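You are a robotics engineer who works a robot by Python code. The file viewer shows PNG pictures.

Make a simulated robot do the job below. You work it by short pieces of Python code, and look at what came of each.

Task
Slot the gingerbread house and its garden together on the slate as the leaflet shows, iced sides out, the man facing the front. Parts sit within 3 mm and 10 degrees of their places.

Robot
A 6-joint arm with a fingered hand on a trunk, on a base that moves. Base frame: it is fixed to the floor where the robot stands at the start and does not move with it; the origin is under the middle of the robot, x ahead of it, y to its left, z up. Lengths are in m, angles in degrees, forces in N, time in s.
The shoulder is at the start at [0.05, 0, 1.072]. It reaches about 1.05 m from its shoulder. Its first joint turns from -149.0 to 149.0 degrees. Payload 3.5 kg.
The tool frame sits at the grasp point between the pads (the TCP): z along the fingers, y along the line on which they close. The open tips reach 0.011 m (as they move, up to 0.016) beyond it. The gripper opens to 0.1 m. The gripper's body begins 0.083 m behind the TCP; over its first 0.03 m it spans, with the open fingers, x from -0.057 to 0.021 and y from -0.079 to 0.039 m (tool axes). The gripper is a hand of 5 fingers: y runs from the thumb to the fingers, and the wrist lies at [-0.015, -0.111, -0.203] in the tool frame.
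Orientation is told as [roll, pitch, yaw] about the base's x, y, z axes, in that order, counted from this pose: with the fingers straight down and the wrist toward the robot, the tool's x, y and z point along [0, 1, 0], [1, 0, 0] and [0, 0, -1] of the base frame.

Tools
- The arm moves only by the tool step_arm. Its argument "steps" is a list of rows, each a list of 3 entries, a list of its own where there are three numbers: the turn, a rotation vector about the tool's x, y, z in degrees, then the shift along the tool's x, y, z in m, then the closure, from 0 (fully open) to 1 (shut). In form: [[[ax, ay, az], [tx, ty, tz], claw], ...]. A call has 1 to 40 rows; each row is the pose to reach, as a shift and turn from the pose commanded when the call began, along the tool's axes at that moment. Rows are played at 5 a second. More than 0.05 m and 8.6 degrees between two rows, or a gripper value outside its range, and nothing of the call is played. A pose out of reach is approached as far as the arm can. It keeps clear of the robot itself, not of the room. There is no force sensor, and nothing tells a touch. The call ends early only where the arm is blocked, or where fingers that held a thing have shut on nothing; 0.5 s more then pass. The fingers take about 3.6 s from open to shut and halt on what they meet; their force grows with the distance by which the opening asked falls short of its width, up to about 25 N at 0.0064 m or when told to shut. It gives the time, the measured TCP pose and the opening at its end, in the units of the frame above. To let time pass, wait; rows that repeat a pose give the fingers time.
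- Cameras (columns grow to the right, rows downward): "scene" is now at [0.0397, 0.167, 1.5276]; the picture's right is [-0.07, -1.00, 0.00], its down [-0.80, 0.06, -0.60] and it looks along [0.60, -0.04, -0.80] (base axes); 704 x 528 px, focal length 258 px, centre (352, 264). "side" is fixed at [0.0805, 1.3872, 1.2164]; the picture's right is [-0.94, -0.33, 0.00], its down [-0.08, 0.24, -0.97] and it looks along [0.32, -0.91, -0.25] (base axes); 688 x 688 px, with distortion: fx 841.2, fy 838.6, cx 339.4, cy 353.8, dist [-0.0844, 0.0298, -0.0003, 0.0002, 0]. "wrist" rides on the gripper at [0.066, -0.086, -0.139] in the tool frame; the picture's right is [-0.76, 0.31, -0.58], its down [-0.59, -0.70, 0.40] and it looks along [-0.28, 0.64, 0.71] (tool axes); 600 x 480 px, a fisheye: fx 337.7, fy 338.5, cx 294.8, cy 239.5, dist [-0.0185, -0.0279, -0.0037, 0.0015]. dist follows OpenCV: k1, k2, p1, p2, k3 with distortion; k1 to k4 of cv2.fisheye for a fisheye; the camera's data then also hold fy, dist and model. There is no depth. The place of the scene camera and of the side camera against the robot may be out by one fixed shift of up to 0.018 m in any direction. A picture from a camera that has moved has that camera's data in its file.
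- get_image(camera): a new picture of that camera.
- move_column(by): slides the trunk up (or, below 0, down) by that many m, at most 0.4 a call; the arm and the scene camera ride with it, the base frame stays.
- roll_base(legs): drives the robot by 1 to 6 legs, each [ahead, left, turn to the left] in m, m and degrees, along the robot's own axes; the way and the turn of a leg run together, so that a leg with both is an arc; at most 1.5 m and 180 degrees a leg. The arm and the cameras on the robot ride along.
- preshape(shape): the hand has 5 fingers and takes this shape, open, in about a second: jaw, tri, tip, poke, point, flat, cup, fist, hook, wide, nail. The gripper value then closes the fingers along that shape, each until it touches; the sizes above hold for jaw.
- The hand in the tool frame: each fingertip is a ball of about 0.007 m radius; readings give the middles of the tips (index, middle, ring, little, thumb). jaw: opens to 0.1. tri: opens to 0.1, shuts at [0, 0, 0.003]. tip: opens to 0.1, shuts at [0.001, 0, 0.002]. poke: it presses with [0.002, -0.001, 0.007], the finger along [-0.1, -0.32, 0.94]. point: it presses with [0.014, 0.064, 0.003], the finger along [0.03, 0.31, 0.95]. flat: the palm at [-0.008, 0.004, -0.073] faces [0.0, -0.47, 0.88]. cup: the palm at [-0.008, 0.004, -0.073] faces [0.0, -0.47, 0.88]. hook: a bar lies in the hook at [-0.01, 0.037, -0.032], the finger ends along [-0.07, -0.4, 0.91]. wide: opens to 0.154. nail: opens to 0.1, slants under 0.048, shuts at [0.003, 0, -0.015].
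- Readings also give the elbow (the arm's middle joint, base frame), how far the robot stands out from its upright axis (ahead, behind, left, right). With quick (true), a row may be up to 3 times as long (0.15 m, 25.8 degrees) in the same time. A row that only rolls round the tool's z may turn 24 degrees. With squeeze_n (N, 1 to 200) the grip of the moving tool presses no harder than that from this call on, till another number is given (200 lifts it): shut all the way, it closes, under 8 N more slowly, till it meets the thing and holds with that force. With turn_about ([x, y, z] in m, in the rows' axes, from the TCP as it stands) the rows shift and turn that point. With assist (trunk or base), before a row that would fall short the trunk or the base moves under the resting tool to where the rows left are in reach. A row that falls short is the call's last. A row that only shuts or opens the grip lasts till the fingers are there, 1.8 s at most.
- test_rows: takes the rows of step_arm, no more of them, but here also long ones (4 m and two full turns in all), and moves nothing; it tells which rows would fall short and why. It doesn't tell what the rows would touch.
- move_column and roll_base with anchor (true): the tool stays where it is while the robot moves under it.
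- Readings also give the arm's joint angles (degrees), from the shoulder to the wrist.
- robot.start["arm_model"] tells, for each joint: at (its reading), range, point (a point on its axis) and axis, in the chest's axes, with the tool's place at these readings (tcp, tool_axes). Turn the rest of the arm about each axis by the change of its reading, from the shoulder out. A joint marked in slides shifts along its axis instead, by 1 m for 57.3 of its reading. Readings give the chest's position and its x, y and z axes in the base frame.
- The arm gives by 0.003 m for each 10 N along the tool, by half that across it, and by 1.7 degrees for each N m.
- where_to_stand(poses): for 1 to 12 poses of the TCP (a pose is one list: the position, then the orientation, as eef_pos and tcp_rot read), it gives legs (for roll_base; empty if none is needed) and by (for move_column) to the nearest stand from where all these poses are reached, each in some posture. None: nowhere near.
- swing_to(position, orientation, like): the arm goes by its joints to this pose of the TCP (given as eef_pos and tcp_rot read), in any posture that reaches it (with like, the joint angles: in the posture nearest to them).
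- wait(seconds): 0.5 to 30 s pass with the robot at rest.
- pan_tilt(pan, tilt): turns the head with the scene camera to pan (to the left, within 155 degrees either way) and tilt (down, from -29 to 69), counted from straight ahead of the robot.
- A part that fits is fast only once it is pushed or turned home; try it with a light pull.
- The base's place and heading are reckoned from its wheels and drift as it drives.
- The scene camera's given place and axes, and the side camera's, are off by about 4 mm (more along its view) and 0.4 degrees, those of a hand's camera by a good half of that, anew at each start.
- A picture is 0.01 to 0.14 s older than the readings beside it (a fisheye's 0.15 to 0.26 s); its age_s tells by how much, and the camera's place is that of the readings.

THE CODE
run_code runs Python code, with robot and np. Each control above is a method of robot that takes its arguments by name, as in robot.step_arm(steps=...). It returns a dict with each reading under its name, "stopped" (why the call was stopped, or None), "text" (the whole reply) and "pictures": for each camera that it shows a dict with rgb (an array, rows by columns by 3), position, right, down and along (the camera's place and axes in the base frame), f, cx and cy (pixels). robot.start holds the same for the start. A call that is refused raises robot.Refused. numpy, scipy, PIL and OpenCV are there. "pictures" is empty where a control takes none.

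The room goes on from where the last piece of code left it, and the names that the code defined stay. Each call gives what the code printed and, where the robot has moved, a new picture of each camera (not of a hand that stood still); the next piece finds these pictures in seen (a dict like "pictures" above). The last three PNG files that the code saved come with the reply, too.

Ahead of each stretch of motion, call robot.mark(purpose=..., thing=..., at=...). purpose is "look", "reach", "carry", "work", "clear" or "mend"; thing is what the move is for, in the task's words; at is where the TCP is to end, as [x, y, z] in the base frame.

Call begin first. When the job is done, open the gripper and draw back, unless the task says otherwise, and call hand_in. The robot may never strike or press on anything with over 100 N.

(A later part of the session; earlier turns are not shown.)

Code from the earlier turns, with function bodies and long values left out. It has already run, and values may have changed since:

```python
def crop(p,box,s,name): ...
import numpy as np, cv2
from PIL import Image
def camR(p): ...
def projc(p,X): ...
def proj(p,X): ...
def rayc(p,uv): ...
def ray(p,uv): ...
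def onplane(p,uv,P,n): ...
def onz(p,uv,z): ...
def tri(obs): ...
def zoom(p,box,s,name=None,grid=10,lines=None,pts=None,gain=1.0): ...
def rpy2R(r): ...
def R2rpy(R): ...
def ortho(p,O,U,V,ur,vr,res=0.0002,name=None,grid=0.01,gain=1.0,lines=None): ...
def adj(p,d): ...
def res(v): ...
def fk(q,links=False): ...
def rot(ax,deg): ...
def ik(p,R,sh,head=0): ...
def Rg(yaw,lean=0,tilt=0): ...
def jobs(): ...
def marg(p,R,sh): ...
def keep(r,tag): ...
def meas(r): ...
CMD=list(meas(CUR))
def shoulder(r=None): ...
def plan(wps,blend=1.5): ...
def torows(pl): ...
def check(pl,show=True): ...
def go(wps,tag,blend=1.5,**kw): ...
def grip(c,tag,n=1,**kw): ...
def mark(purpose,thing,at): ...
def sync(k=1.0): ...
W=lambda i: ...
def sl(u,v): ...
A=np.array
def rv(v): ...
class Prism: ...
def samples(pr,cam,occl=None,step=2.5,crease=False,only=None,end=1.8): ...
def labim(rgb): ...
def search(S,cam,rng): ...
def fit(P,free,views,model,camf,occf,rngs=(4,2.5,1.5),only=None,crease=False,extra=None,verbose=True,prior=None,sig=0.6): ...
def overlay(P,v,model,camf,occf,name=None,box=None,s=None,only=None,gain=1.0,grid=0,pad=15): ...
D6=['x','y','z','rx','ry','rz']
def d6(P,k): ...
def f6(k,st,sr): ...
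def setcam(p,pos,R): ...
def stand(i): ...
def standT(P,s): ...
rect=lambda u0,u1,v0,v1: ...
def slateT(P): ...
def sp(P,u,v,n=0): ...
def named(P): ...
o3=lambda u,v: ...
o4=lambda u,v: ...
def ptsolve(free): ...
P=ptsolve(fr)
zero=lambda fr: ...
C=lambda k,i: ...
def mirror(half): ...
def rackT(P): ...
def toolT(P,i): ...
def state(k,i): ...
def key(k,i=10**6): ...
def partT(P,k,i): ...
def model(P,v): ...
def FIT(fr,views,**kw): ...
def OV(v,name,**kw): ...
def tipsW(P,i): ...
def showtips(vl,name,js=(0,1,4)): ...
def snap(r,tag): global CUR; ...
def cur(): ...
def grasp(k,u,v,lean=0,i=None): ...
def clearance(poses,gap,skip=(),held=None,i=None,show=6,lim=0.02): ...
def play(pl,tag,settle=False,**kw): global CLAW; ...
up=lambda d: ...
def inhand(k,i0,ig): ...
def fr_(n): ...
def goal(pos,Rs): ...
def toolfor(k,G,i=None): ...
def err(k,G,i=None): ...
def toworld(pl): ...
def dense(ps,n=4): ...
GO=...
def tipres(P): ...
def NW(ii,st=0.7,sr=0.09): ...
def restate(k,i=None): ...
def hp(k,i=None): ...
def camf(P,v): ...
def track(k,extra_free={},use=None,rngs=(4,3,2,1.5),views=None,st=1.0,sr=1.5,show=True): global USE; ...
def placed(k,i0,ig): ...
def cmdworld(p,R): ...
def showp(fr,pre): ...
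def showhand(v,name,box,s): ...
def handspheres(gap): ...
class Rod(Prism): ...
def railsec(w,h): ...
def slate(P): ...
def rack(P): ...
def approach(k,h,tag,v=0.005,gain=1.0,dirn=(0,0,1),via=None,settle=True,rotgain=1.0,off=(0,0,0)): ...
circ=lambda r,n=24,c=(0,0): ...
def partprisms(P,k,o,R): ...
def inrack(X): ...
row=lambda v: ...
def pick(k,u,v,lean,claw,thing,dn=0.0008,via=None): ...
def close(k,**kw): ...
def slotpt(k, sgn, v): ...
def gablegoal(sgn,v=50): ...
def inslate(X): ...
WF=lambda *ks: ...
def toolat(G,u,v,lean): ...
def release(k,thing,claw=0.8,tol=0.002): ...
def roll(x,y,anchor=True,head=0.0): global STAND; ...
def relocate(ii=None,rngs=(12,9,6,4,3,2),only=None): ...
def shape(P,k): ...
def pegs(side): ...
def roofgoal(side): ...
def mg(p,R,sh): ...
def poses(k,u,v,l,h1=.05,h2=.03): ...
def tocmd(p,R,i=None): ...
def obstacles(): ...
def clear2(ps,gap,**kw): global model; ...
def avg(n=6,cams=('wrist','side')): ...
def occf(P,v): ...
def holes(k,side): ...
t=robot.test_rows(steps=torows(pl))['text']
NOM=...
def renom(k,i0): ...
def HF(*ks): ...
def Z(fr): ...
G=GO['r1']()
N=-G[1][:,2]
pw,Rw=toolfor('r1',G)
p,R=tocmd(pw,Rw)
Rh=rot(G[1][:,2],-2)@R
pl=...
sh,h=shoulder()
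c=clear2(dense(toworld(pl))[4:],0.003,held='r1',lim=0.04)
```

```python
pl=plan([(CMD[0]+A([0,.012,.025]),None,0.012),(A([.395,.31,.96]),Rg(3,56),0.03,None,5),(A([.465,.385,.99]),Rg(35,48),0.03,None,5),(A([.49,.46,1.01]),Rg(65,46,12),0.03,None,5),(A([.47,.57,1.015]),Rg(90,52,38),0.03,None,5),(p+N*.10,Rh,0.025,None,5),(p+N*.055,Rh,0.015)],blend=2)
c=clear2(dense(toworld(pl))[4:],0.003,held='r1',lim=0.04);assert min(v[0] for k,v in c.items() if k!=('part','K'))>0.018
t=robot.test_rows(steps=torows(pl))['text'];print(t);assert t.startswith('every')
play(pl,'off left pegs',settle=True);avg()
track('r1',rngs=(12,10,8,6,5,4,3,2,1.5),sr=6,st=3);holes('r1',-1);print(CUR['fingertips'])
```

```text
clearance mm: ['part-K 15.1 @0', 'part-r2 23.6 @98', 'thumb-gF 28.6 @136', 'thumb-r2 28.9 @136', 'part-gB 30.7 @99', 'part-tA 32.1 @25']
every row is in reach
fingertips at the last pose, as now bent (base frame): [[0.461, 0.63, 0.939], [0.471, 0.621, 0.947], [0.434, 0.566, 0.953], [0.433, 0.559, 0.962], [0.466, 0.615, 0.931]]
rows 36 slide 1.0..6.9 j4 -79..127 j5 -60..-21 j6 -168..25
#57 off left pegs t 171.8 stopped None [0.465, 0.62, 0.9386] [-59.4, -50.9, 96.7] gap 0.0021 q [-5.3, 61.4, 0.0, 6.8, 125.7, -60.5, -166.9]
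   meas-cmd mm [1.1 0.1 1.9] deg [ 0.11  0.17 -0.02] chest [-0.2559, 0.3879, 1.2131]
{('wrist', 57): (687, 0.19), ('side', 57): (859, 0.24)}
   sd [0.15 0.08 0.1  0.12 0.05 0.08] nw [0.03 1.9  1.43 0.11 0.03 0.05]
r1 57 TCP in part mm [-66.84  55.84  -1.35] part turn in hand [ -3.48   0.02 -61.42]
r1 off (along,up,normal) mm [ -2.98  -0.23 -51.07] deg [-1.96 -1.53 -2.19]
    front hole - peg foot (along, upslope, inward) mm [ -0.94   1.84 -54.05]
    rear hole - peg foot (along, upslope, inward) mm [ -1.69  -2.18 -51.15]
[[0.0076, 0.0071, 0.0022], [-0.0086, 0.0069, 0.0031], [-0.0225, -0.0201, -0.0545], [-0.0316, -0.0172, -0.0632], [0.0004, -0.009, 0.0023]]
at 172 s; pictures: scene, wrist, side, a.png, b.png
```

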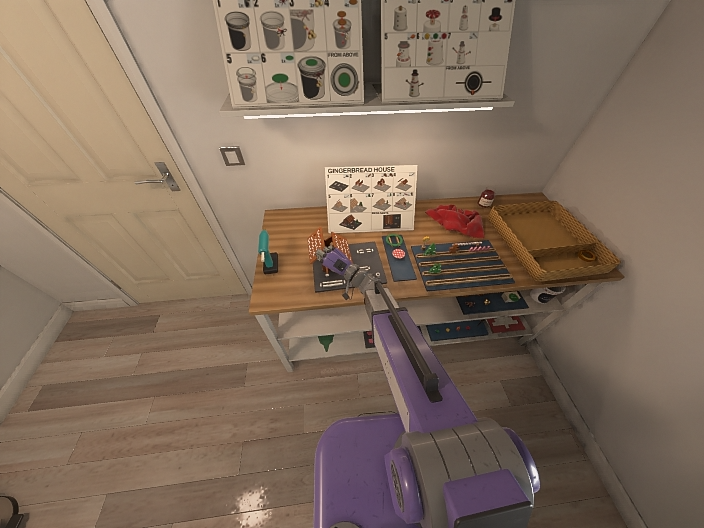

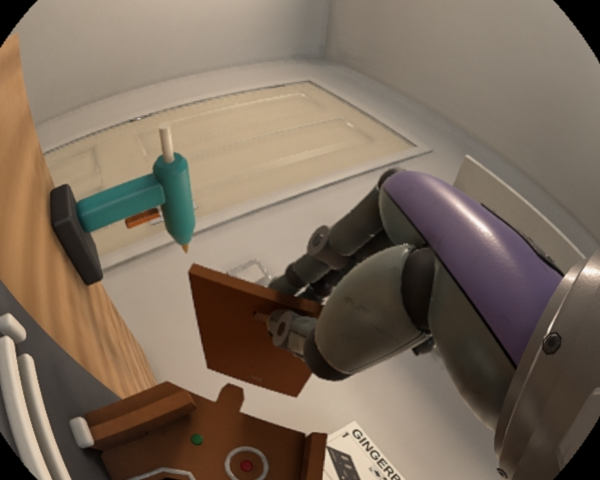

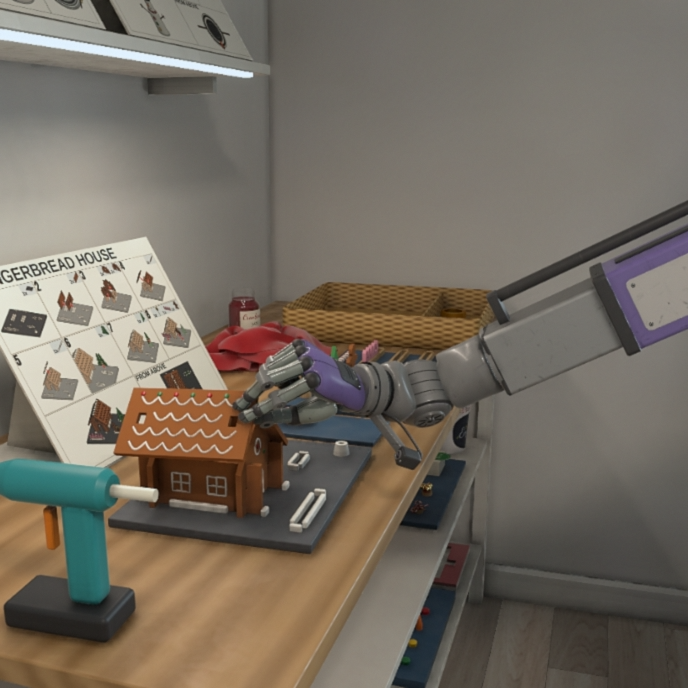

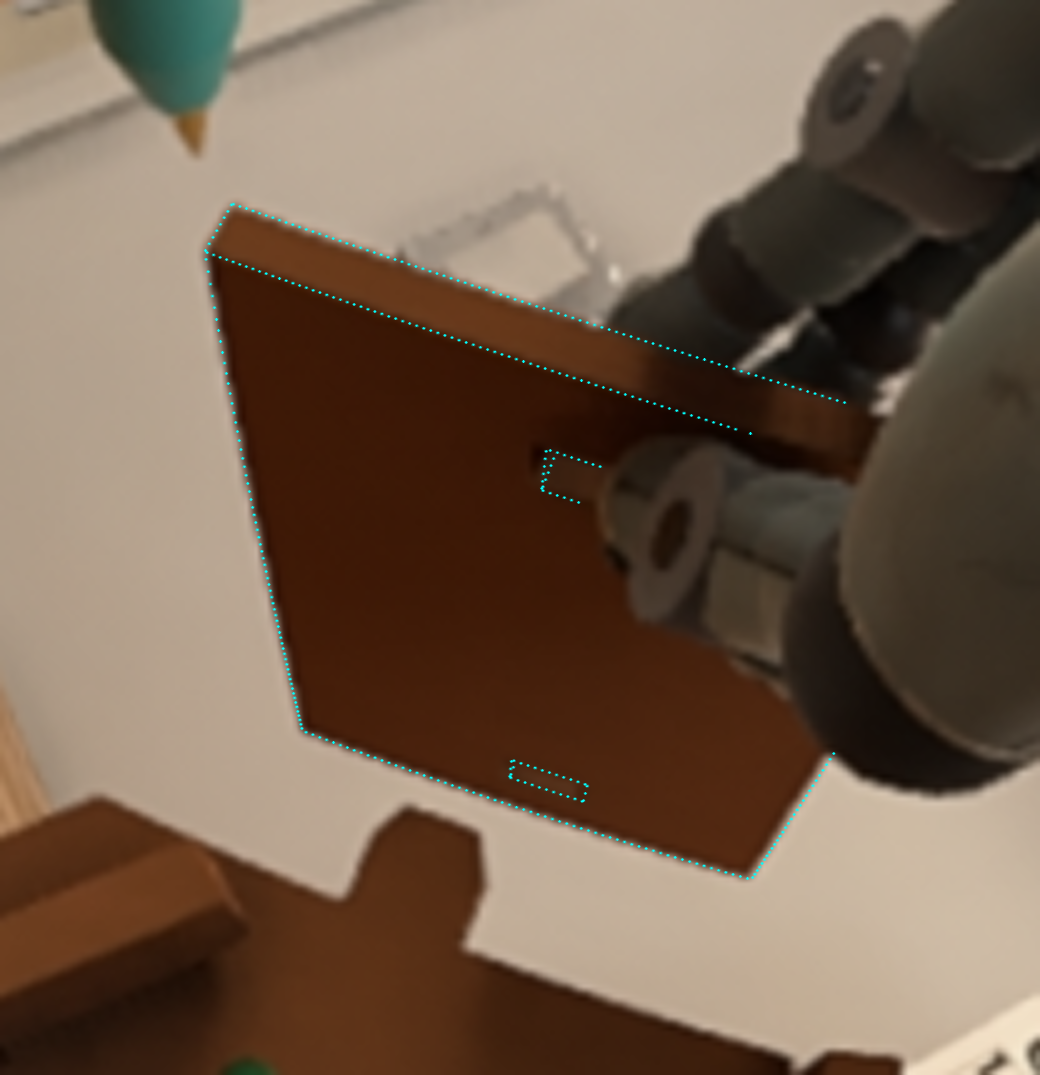

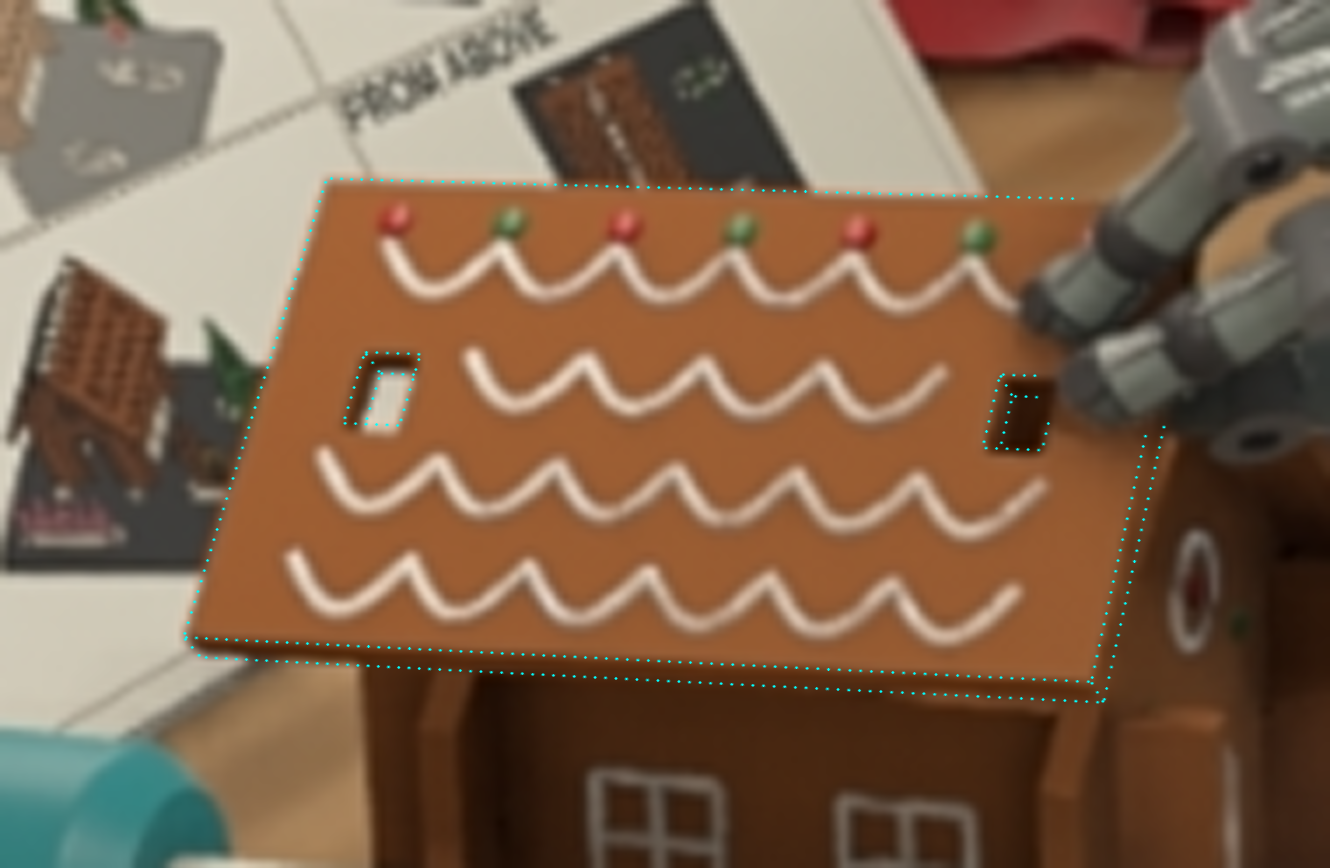

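```python
USE=['S','w1','w2','gB','gF','r2','r1']
fr={**HF(*NOM),**f6(key('r2'),.7,.7),**f6(key('r1'),1,1),**NW([50,57],1.2,.1),'r.w':1,'r.h':1,'r.v':1,'r.s':.5,'r.L':.5,'r.H':.7,'p.w':.5,'p.s':.3,'p.h':.3,'g.H':.4}
FIT(fr,[('side',51),('wrist',50),('side',57),('wrist',57)],crease=0.4,rngs=(3,2,1.5),verbose='s',prior=Z(HF(*NOM)));USE=None
showp(fr,('r.','p.','g','nw57'));holes('r2',1);holes('r1',-1);hp('r1')
G=GO['r1']();N=-G[1][:,2];pw,Rw=toolfor('r1',G);p,R=tocmd(pw,Rw);print(ik(p,R,*shoulder()),ik(CMD[0],CMD[1],*shoulder()))
clear2([(pw,Rw)],0.004,held='r1',lim=0.04,show=12)
OV(('wrist',57),'a.png',box=(0,250,360,480),s=4,gain=1.6)
showhand(('side',57),'b.png',(220,325,480,480),5)
```

```text
{('side', 51): (991, 0.23), ('wrist', 50): (925, 0.25), ('side', 57): (874, 0.24), ('wrist', 57): (694, 0.16)}
gB@50.x=-0.82  gB@50.y=-0.01  gB@50.z=-0.31  gB@50.rx=-0.31  gB@50.ry=0.82  gB@50.rz=0.01  gF@50.x=-1.39  gF@50.y=0.05  gF@50.z=0.02  gF@50.rx=0.39  gF@50.ry=0.57  gF@50.rz=0.03  nw57.x=-0.07  nw57.y=2.09  nw57.z=1.40  nw57.rx=0.09  nw57.ry=-0.00  nw57.rz=-0.01  r.w=9.34  r.h=13.67  r.v=44.72  r.s=107.88  r.L=148.99  r.H=83.48  p.w=11.13  p.s=39.91  p.h=12.05  g.H=98.82
    front hole - peg foot (along, upslope, inward) mm [-0.26  1.57  0.11]
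    rear hole - peg foot (along, upslope, inward) mm [0.21 1.62 0.4 ]
    front hole - peg foot (along, upslope, inward) mm [ -1.01   1.15 -54.22]
    rear hole - peg foot (along, upslope, inward) mm [ -1.32  -2.55 -51.04]
r1 57 TCP in part mm [-66.96  55.8   -1.09] part turn in hand [ -3.75   0.07 -61.37]
[  -2.0581   56.6497    0.        8.623   128.0503  -67.7749 -171.1437] [  -5.5573   61.1085    0.        6.8595  126.0393  -60.5431 -167.5272]
clearance mm: ['thumb-gF -1.3 @0', 'part-gF 0.0 @0', 'part-gB 0.1 @0', 'part-r2 0.8 @0', 'rest-table 2.8 @0', 'part-w2 3.0 @0', 'finger-gF 4.3 @0', 'rest-r2 8.4 @0', 'thumb-w2 14.3 @0', 'thumb-r2 17.2 @0', 'finger-r2 18.8 @0', 'finger-w2 19.0 @0']
at 172 s; pictures: a.png, b.png
```

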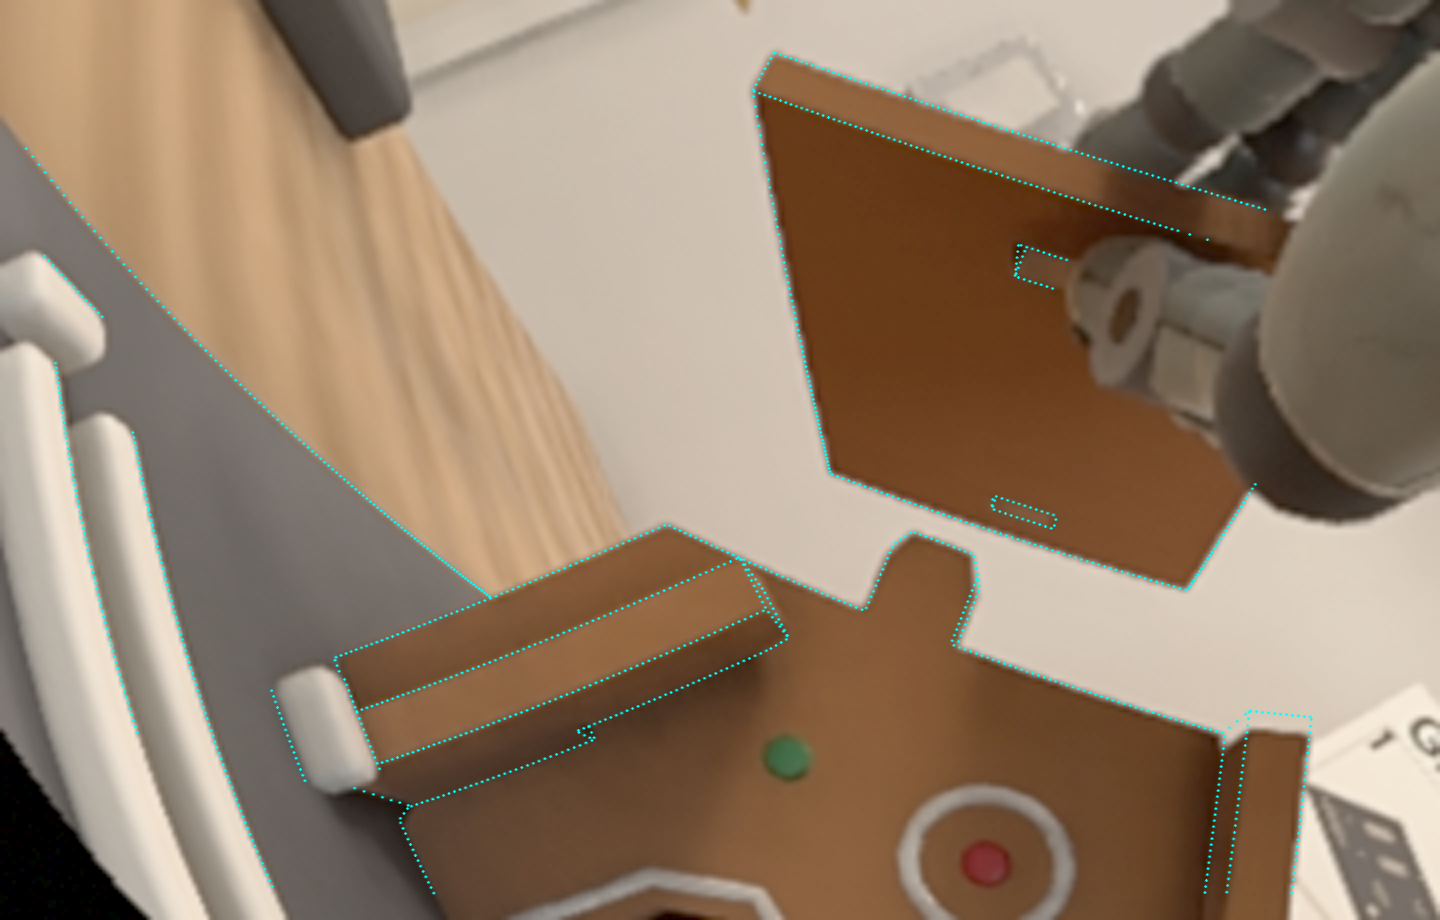

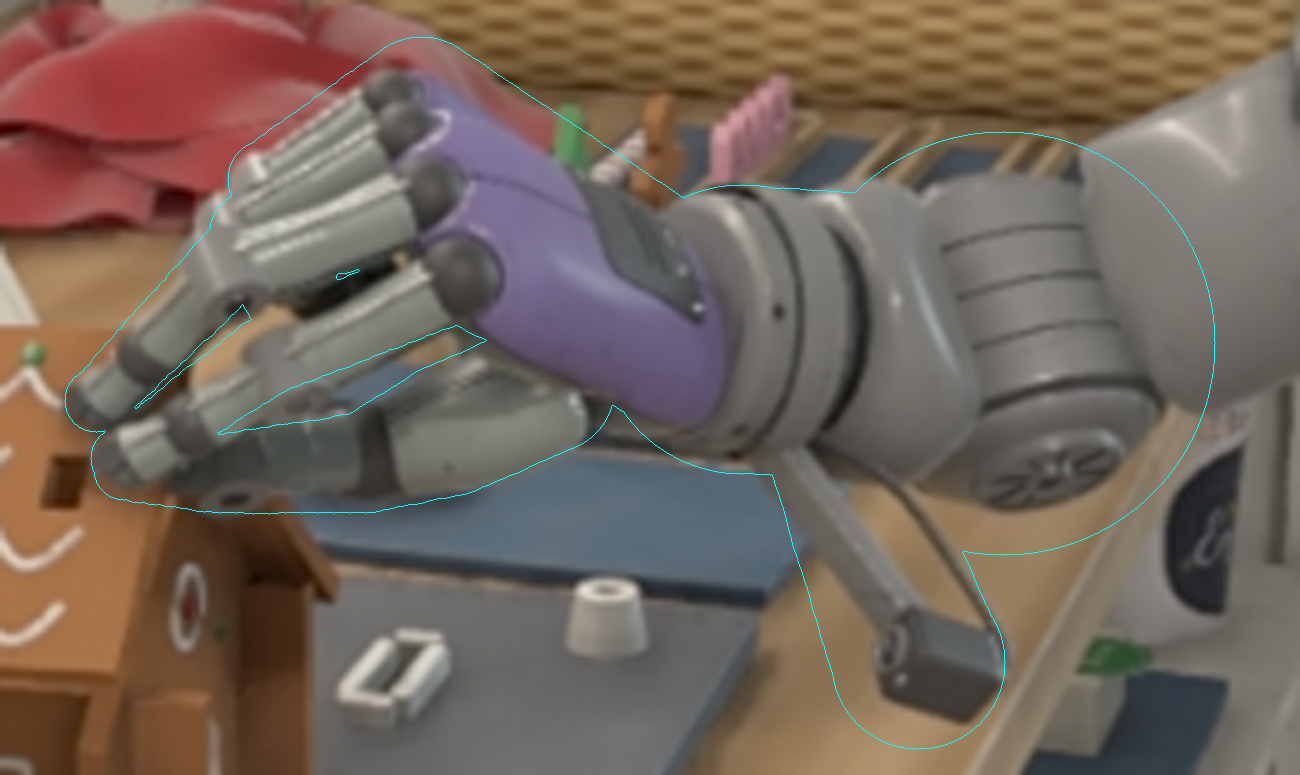

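```python
USE=['S','w1','w2','gB','gF','r2','r1'];P[key('r2')+'.y']-=2
FIT({**f6(key('r2'),.7,.7)},[('side',51),('wrist',50),('wrist',57)],only=['r2'],crease=0.4,rngs=(4,3,2,1.5),verbose='s')
fr={**HF(*NOM),**f6(key('r2'),.7,.7),**f6(key('r1'),1,1),**NW([50,57],1.2,.1)}
FIT(fr,[('side',51),('wrist',50),('side',57),('wrist',57)],crease=0.4,rngs=(3,2,1.5),verbose='s',prior=Z(HF(*NOM)));USE=None
showp(fr,('g',));holes('r2',1);holes('r1',-1)
def tilted(G,deg):
    c=G[0]+G[1][:,1]*P['r.v']/1000;M=rot(G[1][:,0],deg);return c+M@(G[0]-c),M@G[1]
for d in(-2,-1,0,1): print(d,ik(*tocmd(*toolfor('r1',tilted(roofgoal(-1),d))),*shoulder()))
TILT=-1.0
GO['r1']=lambda:tilted(roofgoal(-1),TILT)
approach('r1',0.020,'r1 aligned',v=0.008,dirn=N,off=(-1.2,0,0));avg()
track('r1',rngs=(6,4,3,2,1.5),show=False);holes('r1',-1)
OV(('wrist',cur()),'a.png',box=(60,230,380,480),s=4,gain=1.6)
```

```text
{('side', 51): (122, 0.19), ('wrist', 50): (130, 0.25), ('wrist', 57): (35, 0.25)}
{('side', 51): (999, 0.23), ('wrist', 50): (945, 0.24), ('side', 57): (868, 0.24), ('wrist', 57): (694, 0.16)}
gB@50.x=-0.83  gB@50.y=-0.01  gB@50.z=-0.21  gB@50.rx=-0.31  gB@50.ry=0.74  gB@50.rz=0.01  gF@50.x=-1.38  gF@50.y=0.08  gF@50.z=-0.01  gF@50.rx=0.38  gF@50.ry=0.51  gF@50.rz=0.02
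    front hole - peg foot (along, upslope, inward) mm [-0.89 -0.04 -0.22]
    rear hole - peg foot (along, upslope, inward) mm [-0.5   0.93 -0.01]
    front hole - peg foot (along, upslope, inward) mm [ -1.05   1.17 -54.31]
    rear hole - peg foot (along, upslope, inward) mm [ -1.3   -2.54 -51.09]
-2 [  -1.9897   57.0747    0.        8.4545  126.5362  -66.8232 -171.6009]
-1 [  -2.0167   56.8519    0.        8.545   127.3023  -67.3318 -171.3887]
0 [  -2.0491   56.6304    0.        8.6357  128.0688  -67.8363 -171.1701]
1 [  -2.0871   56.4102    0.        8.7266  128.8358  -68.3365 -170.9453]
rows 6 slide 7.0..8.0 j4 126..128 j5 -66..-61 j6 -171..-168
#58 r1 aligned t 174.0 stopped None [0.4669, 0.6001, 0.9094] [-63.9, -51.6, 99.8] gap 0.0017 q [-3.3, 58.2, 0.0, 8.0, 127.6, -65.7, -171.0]
   meas-cmd mm [1.  1.5 0.5] deg [-0.34 -0.05 -0.01] chest [-0.2559, 0.3878, 1.2131]
{('wrist', 58): (952, 0.24), ('side', 58): (727, 0.31)}
   sd [0.21 0.12 0.18 0.15 0.18 0.13] nw [-1.06  0.23  1.58 -0.15  0.26  0.24]
r1 58 TCP in part mm [-67.38  57.    -0.11] part turn in hand [ -6.7   -2.29 -61.72]
r1 off (along,up,normal) mm [ -1.99  -3.15 -14.67] deg [-1.72 -3.17 -0.71]
    front hole - peg foot (along, upslope, inward) mm [ -1.44  -2.42 -18.96]
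    rear hole - peg foot (along, upslope, inward) mm [ -1.75  -3.59 -13.06]
at 174 s; pictures: scene, wrist, side, a.png
```

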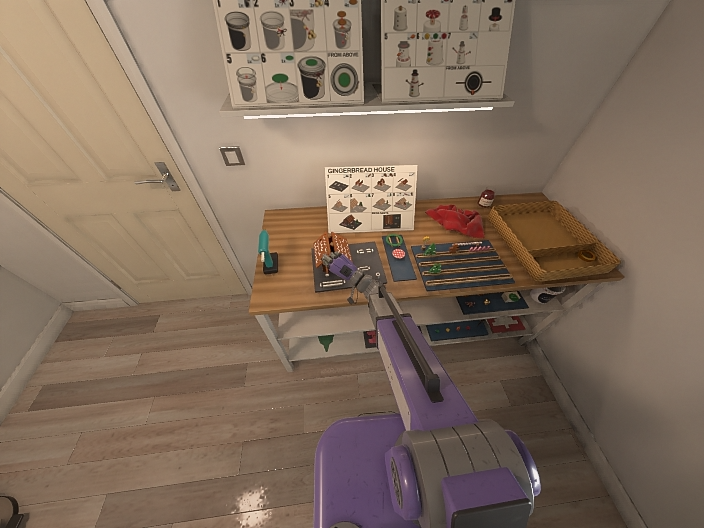

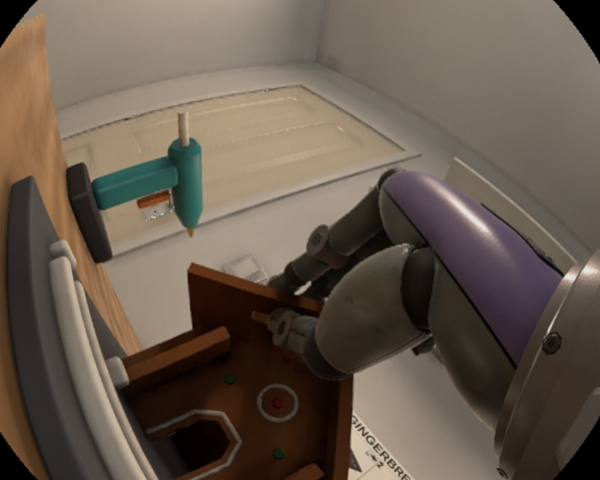

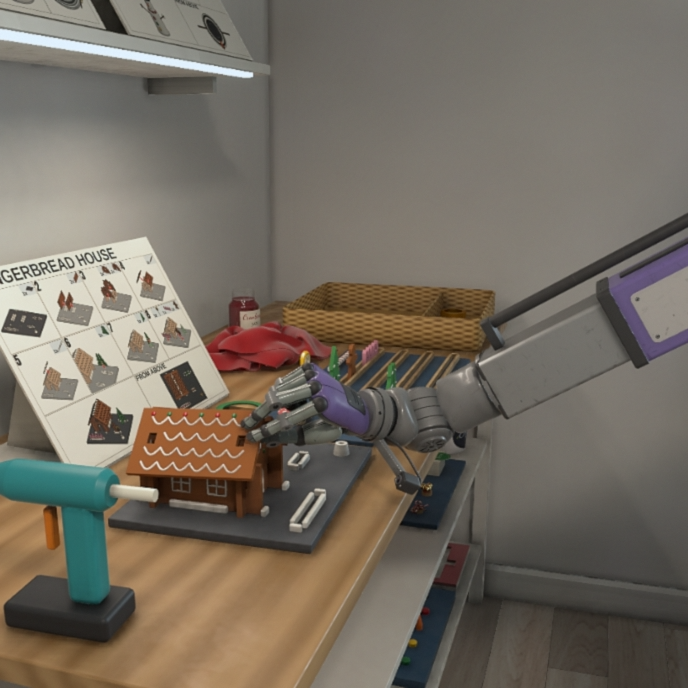

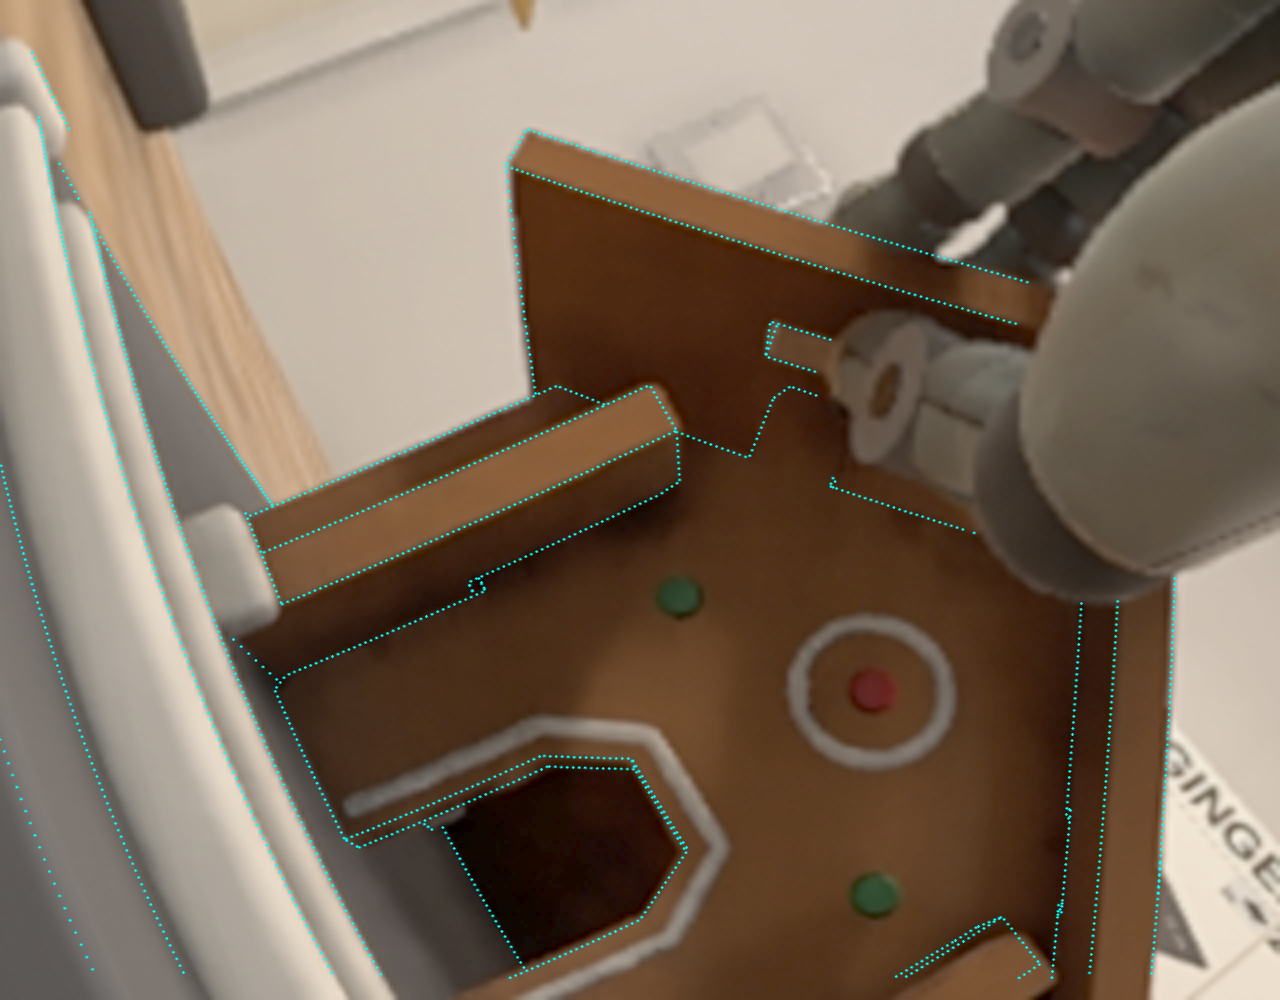

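```python
print(CUR['fingertips'])
_search0=search
def search(S,cam,rng):
    S=_search0(S,cam,rng)
    if len(S['uv']): S['q']=S['q']*(0.36+0.09)/(0.36+(0.0002*cam['f']/np.linalg.norm(S['X']-cam['position'],axis=1))**2)
    return S
a=OV(('side',cur()),None,box=(120,390,300,520),s=7,gain=1.5)
track('r1',rngs=(4,3,3,2,2,1.5),show=False,st=2,sr=3);holes('r1',-1)
OV(('side',cur()),'a.png',box=(120,390,300,520),s=7,gain=1.5)
Image.fromarray(np.vstack([zoom(W(i),(180,230,340,350),7,gain=1.7) for i in(57,58)])).save('b.png')
```

```text
[[0.0089, 0.0072, 0.0027], [-0.0085, 0.0078, 0.0038], [-0.0225, -0.0201, -0.0545], [-0.0316, -0.0172, -0.0632], [0.0004, -0.009, 0.0023]]
{('wrist', 58): (894, 0.23), ('side', 58): (745, 0.26)}
   sd [0.2  0.1  0.17 0.14 0.16 0.12] nw [-0.97  0.49  1.42 -0.17  0.17  0.19]
r1 58 TCP in part mm [-67.97  56.56   0.39] part turn in hand [ -7.96  -2.34 -62.75]
r1 off (along,up,normal) mm [ -2.31  -3.83 -13.53] deg [-2.76 -3.76 -1.66]
    front hole - peg foot (along, upslope, inward) mm [ -0.97  -2.23 -19.18]
    rear hole - peg foot (along, upslope, inward) mm [ -1.38  -5.11 -12.12]
at 174 s; pictures: a.png, b.png
```

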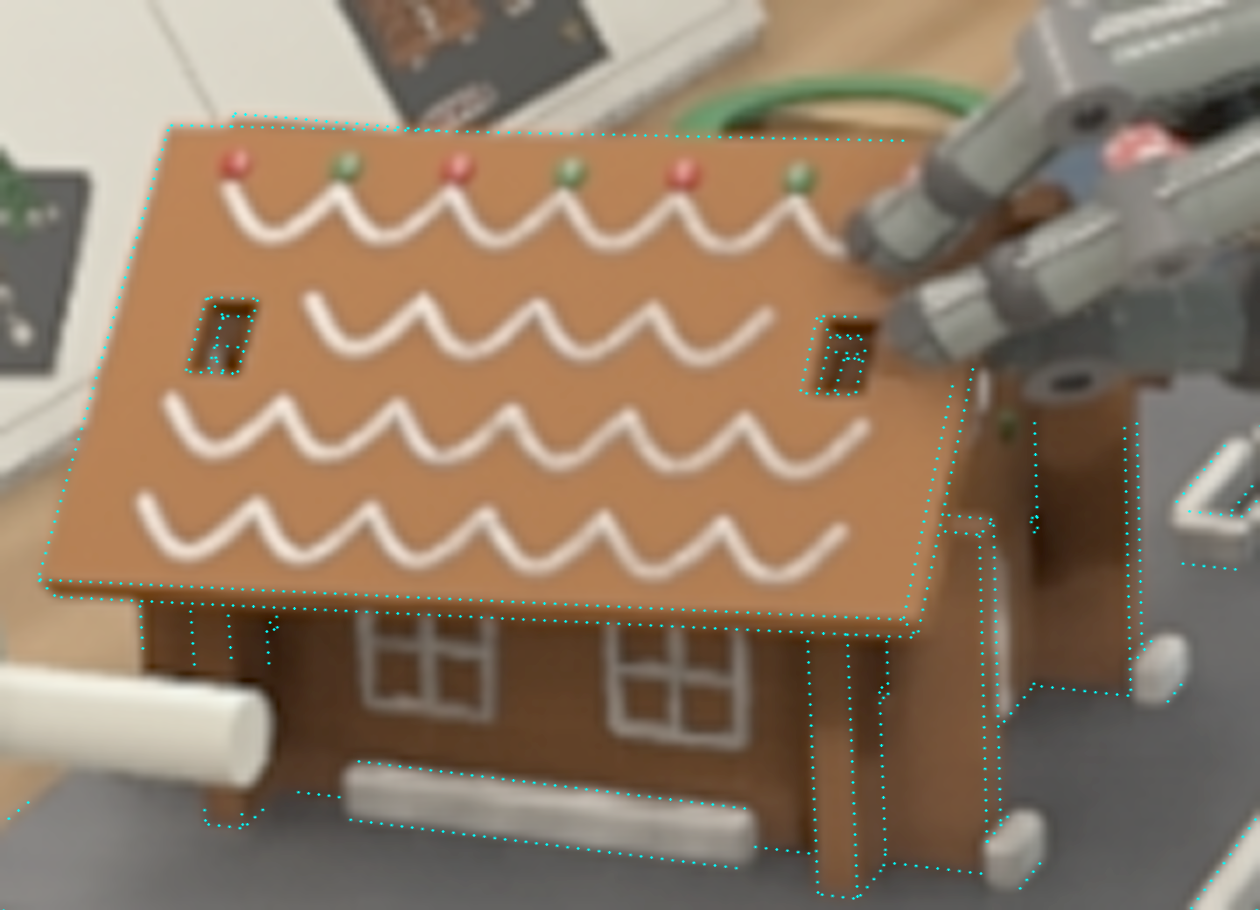

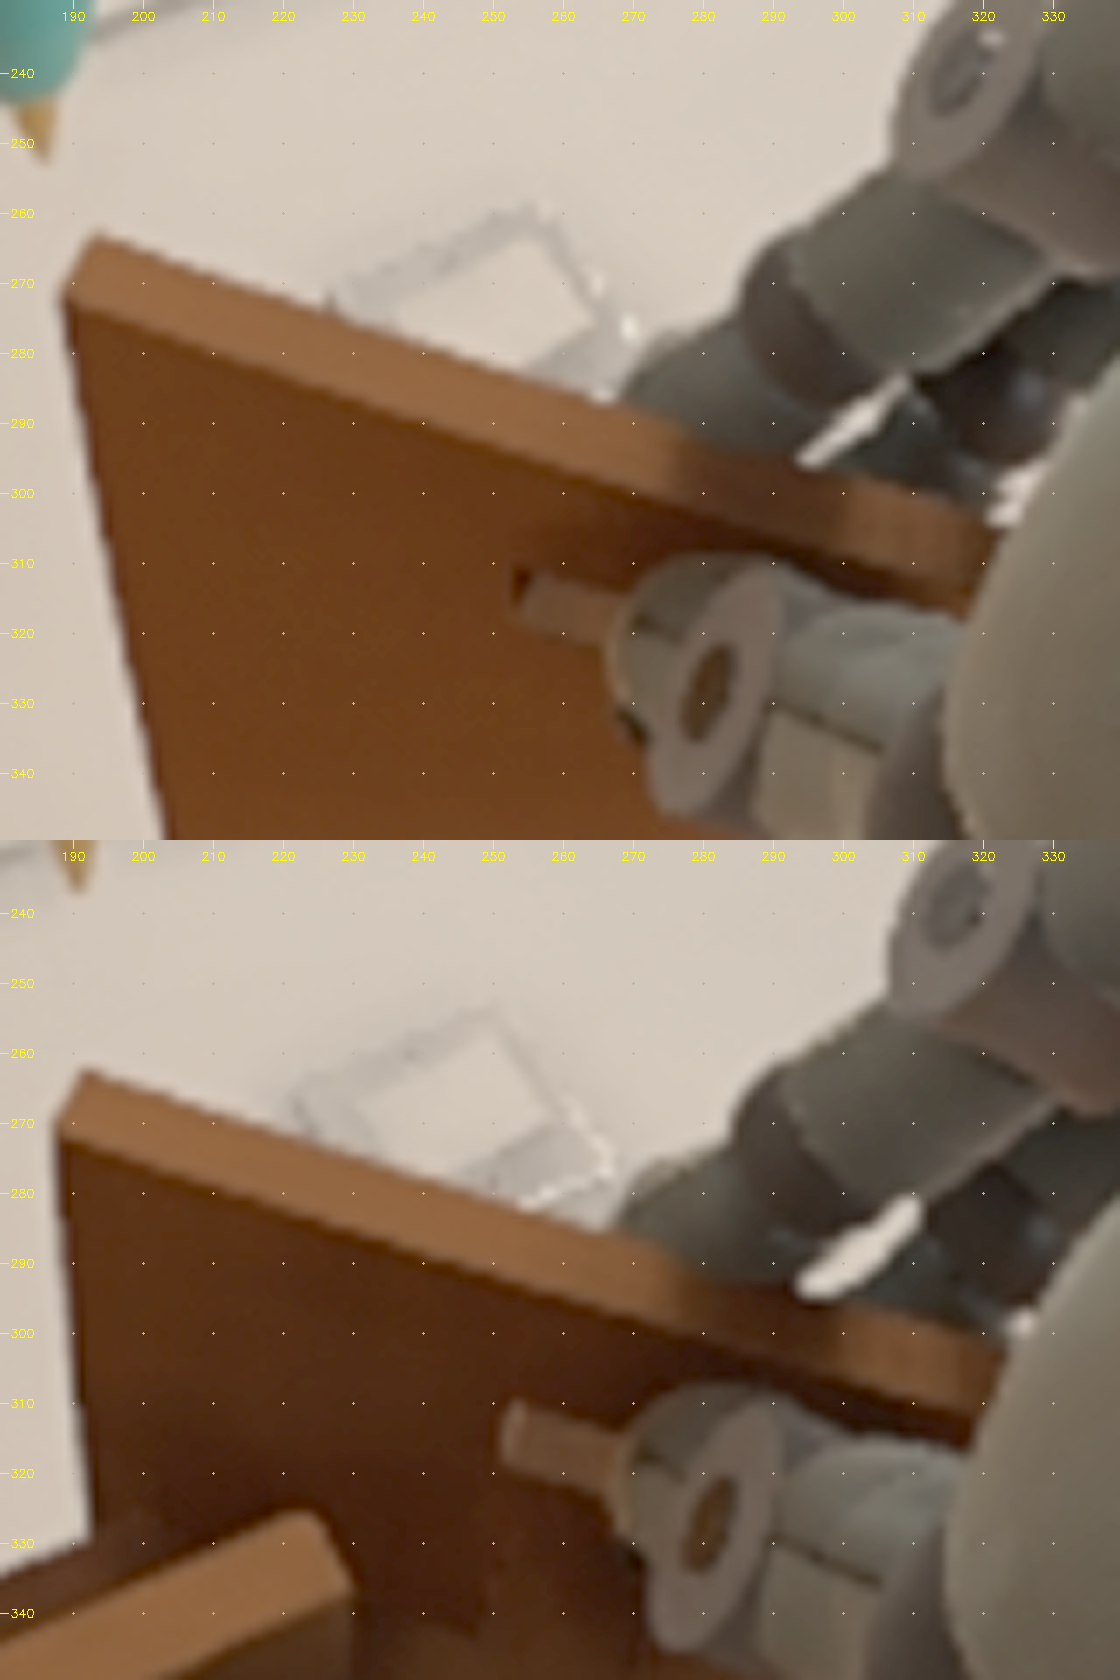

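```python
def facetrack(k,i0,i,cam='side',n=-4.0,ur=(-52,72),vr=(4,80)):
    res=0.0005;ims=[]
    for j in(i0,i):
        o,R=partT(P,k,j);ims.append(cv2.cvtColor(ortho(C(cam,j),o+R[:,2]*n/1000,R[:,0],R[:,1],A(ur)/1000+[-.006,.006],A(vr)/1000+[-.006,.006],res,grid=0),cv2.COLOR_RGB2GRAY).astype(np.float32))
    m=12;Hm=A([[1,0,m],[0,1,m]],np.float32)
    for g in(9,3): cc,Hm=cv2.findTransformECC(ims[0][m:-m,m:-m],ims[1],Hm,cv2.MOTION_AFFINE,(3,200,1e-7),None,g)
    pts=A([(u,v) for u in np.linspace(ur[0]+3,ur[1]-3,4) for v in np.linspace(vr[0]+5,vr[1]-5,3)])
    q=np.c_[(pts[:,0]-ur[0])*2,(vr[1]-pts[:,1])*2,np.ones(len(pts))]@Hm.T-m
    p2=np.c_[ur[0]+q[:,0]/2,vr[1]-q[:,1]/2,np.full(len(q),n)]/1000
    uv=proj(C(cam,i),o+p2@R.T);L=np.c_[pts,np.full(len(q),n)]/1000;print('   ecc',round(cc,3),'shift mm',np.round(np.abs(p2-L).max(0)*1000,2))
    def ex(P):
        o,R=partT(P,k,i);return (proj(camf(P,(cam,i)),o+L@R.T)-uv).ravel()/0.08
    return ex
def trackroof(k='r1',first=True):
    global USE
    i=cur()
    if state(k,i)[1]=='hand': restate(k)
    USE=['S','w1','w2','gB','gF','r2',k]
    try:
        FIT(NW([i],1.2,0.1),[('wrist',i)],only=USE[:-1],rngs=(6,4,3,2),crease=0.3,verbose=False)
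        for it in range(2):
            ex=facetrack(k,57,i)
            FIT({**NW([i],1.0,0.1),**f6(key(k),1.5,3)},[('wrist',i)],rngs=(6,4,3,2) if it==0 else (2.5,1.5),crease=0.4,verbose=False,extra=ex)
        s=FIT({**NW([i],1.0,0.1),**f6(key(k),1,1.5)},[('wrist',i),('side',i)],rngs=(1.5,),crease=0.4,verbose='s',extra=ex)
    finally: USE=None
    print('   pattern rms px',np.round(np.sqrt(np.mean(ex(P)**2))*.08,2),'sd',np.round([s[key(k)+'.'+a] for a in D6],2),'nw',np.round([P['nw%d.%s'%(i,a)] for a in D6],2))
    hp(k);err(k,GO[k]());holes(k,-1)
    OV(('side',i),'a.png',box=(120,390,300,520),s=7,gain=1.5);OV(('wrist',i),'b.png',box=(90,220,380,480),s=4,gain=1.7)
trackroof()
```

```text
ecc 0.894 shift mm [1.18 0.24 0.  ]
   ecc 0.894 shift mm [0.06 0.03 0.  ]
{('wrist', 58): (892, 0.22), ('side', 58): (750, 0.26)}
   pattern rms px 0.02 sd [0.11 0.07 0.11 0.08 0.08 0.07] nw [-0.93  0.41  1.43 -0.15  0.18  0.22]
r1 58 TCP in part mm [-67.1   56.19  -0.27] part turn in hand [ -7.57  -1.57 -63.24]
r1 off (along,up,normal) mm [ -3.63  -3.96 -13.85] deg [-2.81 -2.92 -2.14]
    front hole - peg foot (along, upslope, inward) mm [ -1.9   -1.9  -18.76]
    rear hole - peg foot (along, upslope, inward) mm [ -2.25  -5.72 -13.26]
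at 174 s; pictures: a.png, b.png
```

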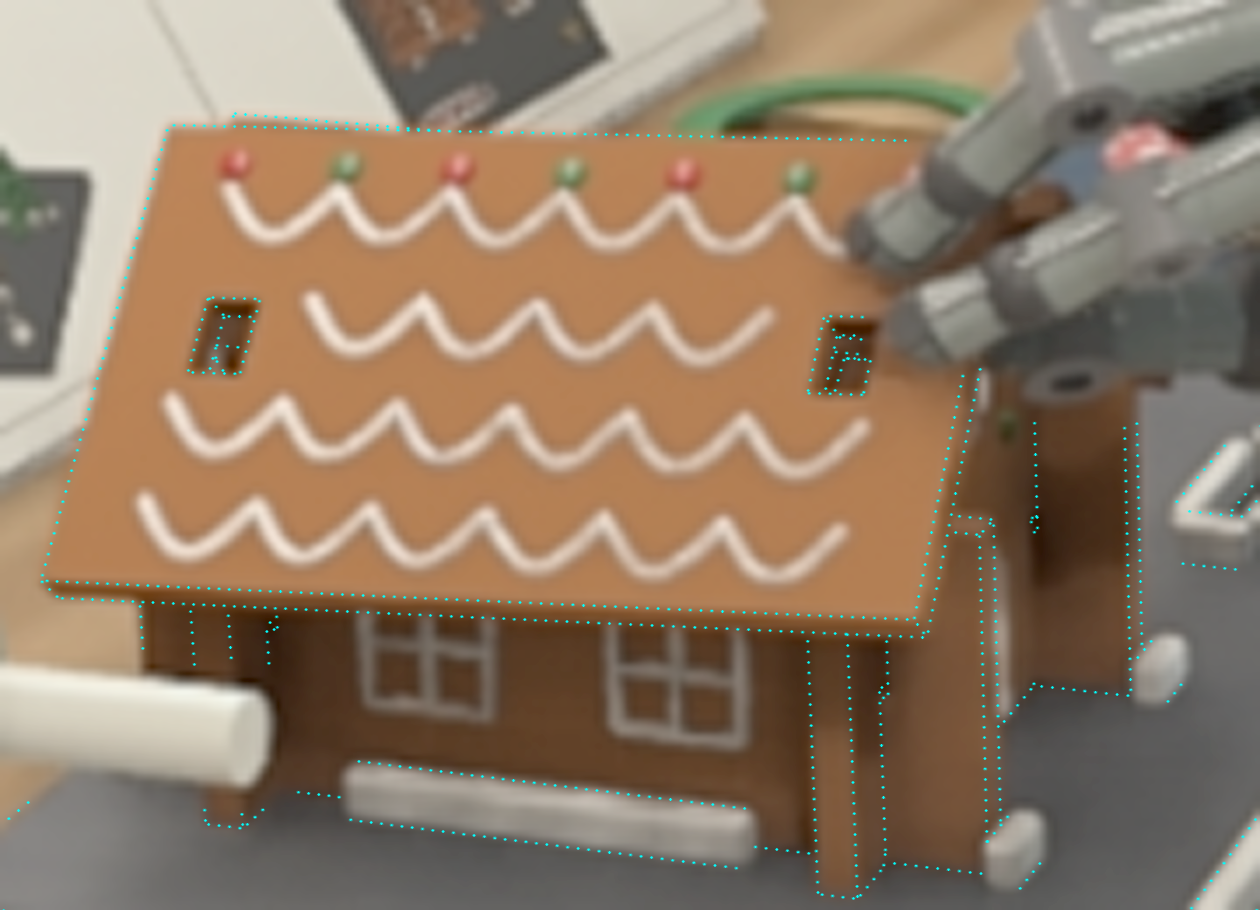

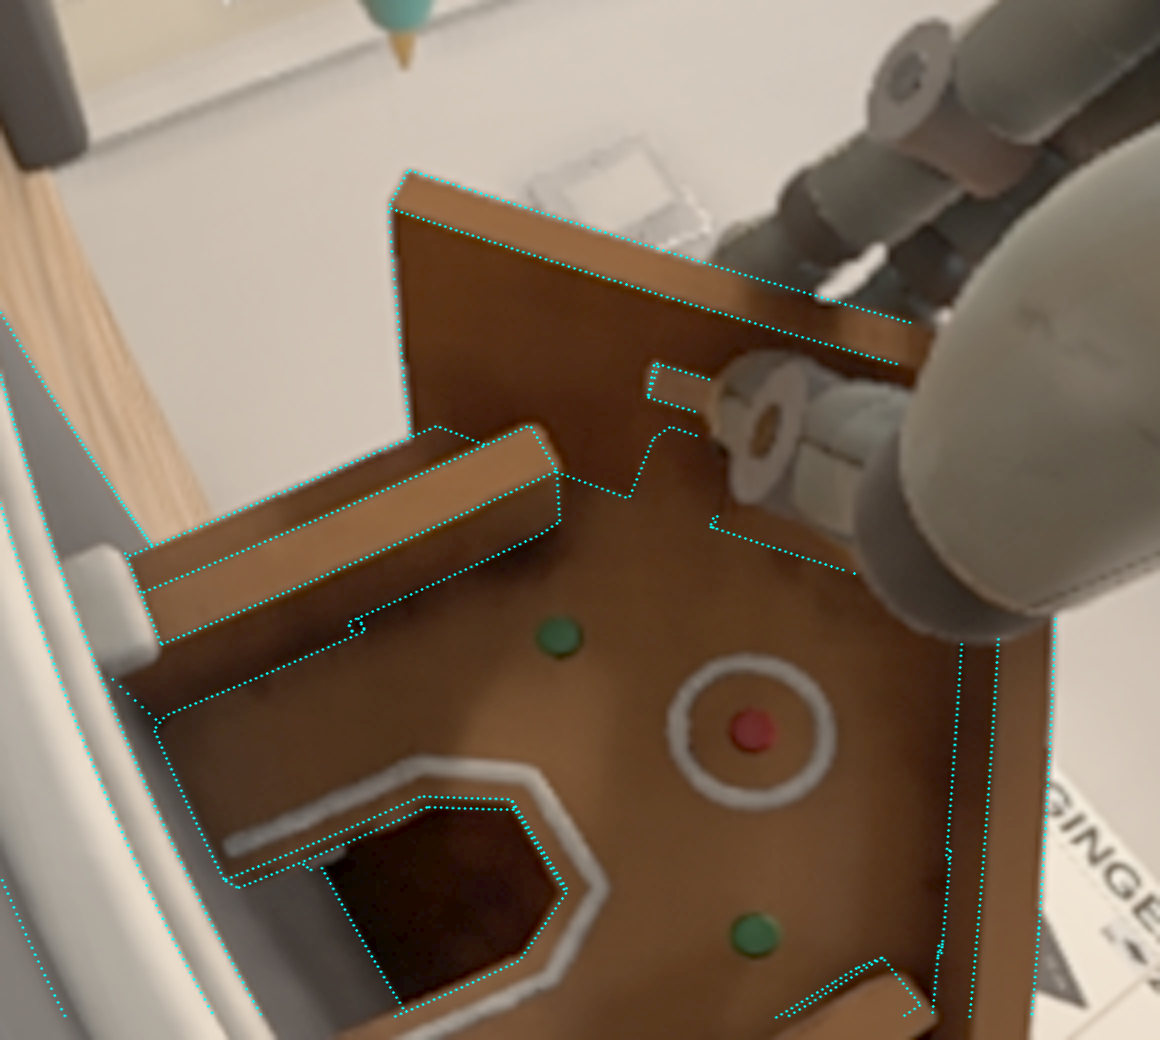

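```python
import inspect
r0=dict(CUR); r=snap({k:v for k,v in CUR.items() if k not in('pictures',)},'still'); avg(); trackroof()
```

```text
#59 still t 174.0 stopped None [0.4669, 0.6001, 0.9094] [-63.9, -51.6, 99.8] gap 0.0017 q [-3.3, 58.2, 0.0, 8.0, 127.6, -65.7, -171.0]
   ecc 0.893 shift mm [0.36 0.24 0.  ]
   ecc 0.894 shift mm [0.03 0.03 0.  ]
{('wrist', 59): (904, 0.22), ('side', 59): (749, 0.26)}
   pattern rms px 0.02 sd [0.11 0.07 0.11 0.08 0.08 0.07] nw [-0.92  0.41  1.43 -0.16  0.19  0.22]
r1 59 TCP in part mm [-67.09  56.19  -0.27] part turn in hand [ -7.58  -1.57 -63.23]
r1 off (along,up,normal) mm [ -3.63  -3.96 -13.84] deg [-2.83 -2.92 -2.14]
    front hole - peg foot (along, upslope, inward) mm [ -1.9   -1.9  -18.76]
    rear hole - peg foot (along, upslope, inward) mm [ -2.25  -5.72 -13.26]
at 174 s; pictures: a.png, b.png
```

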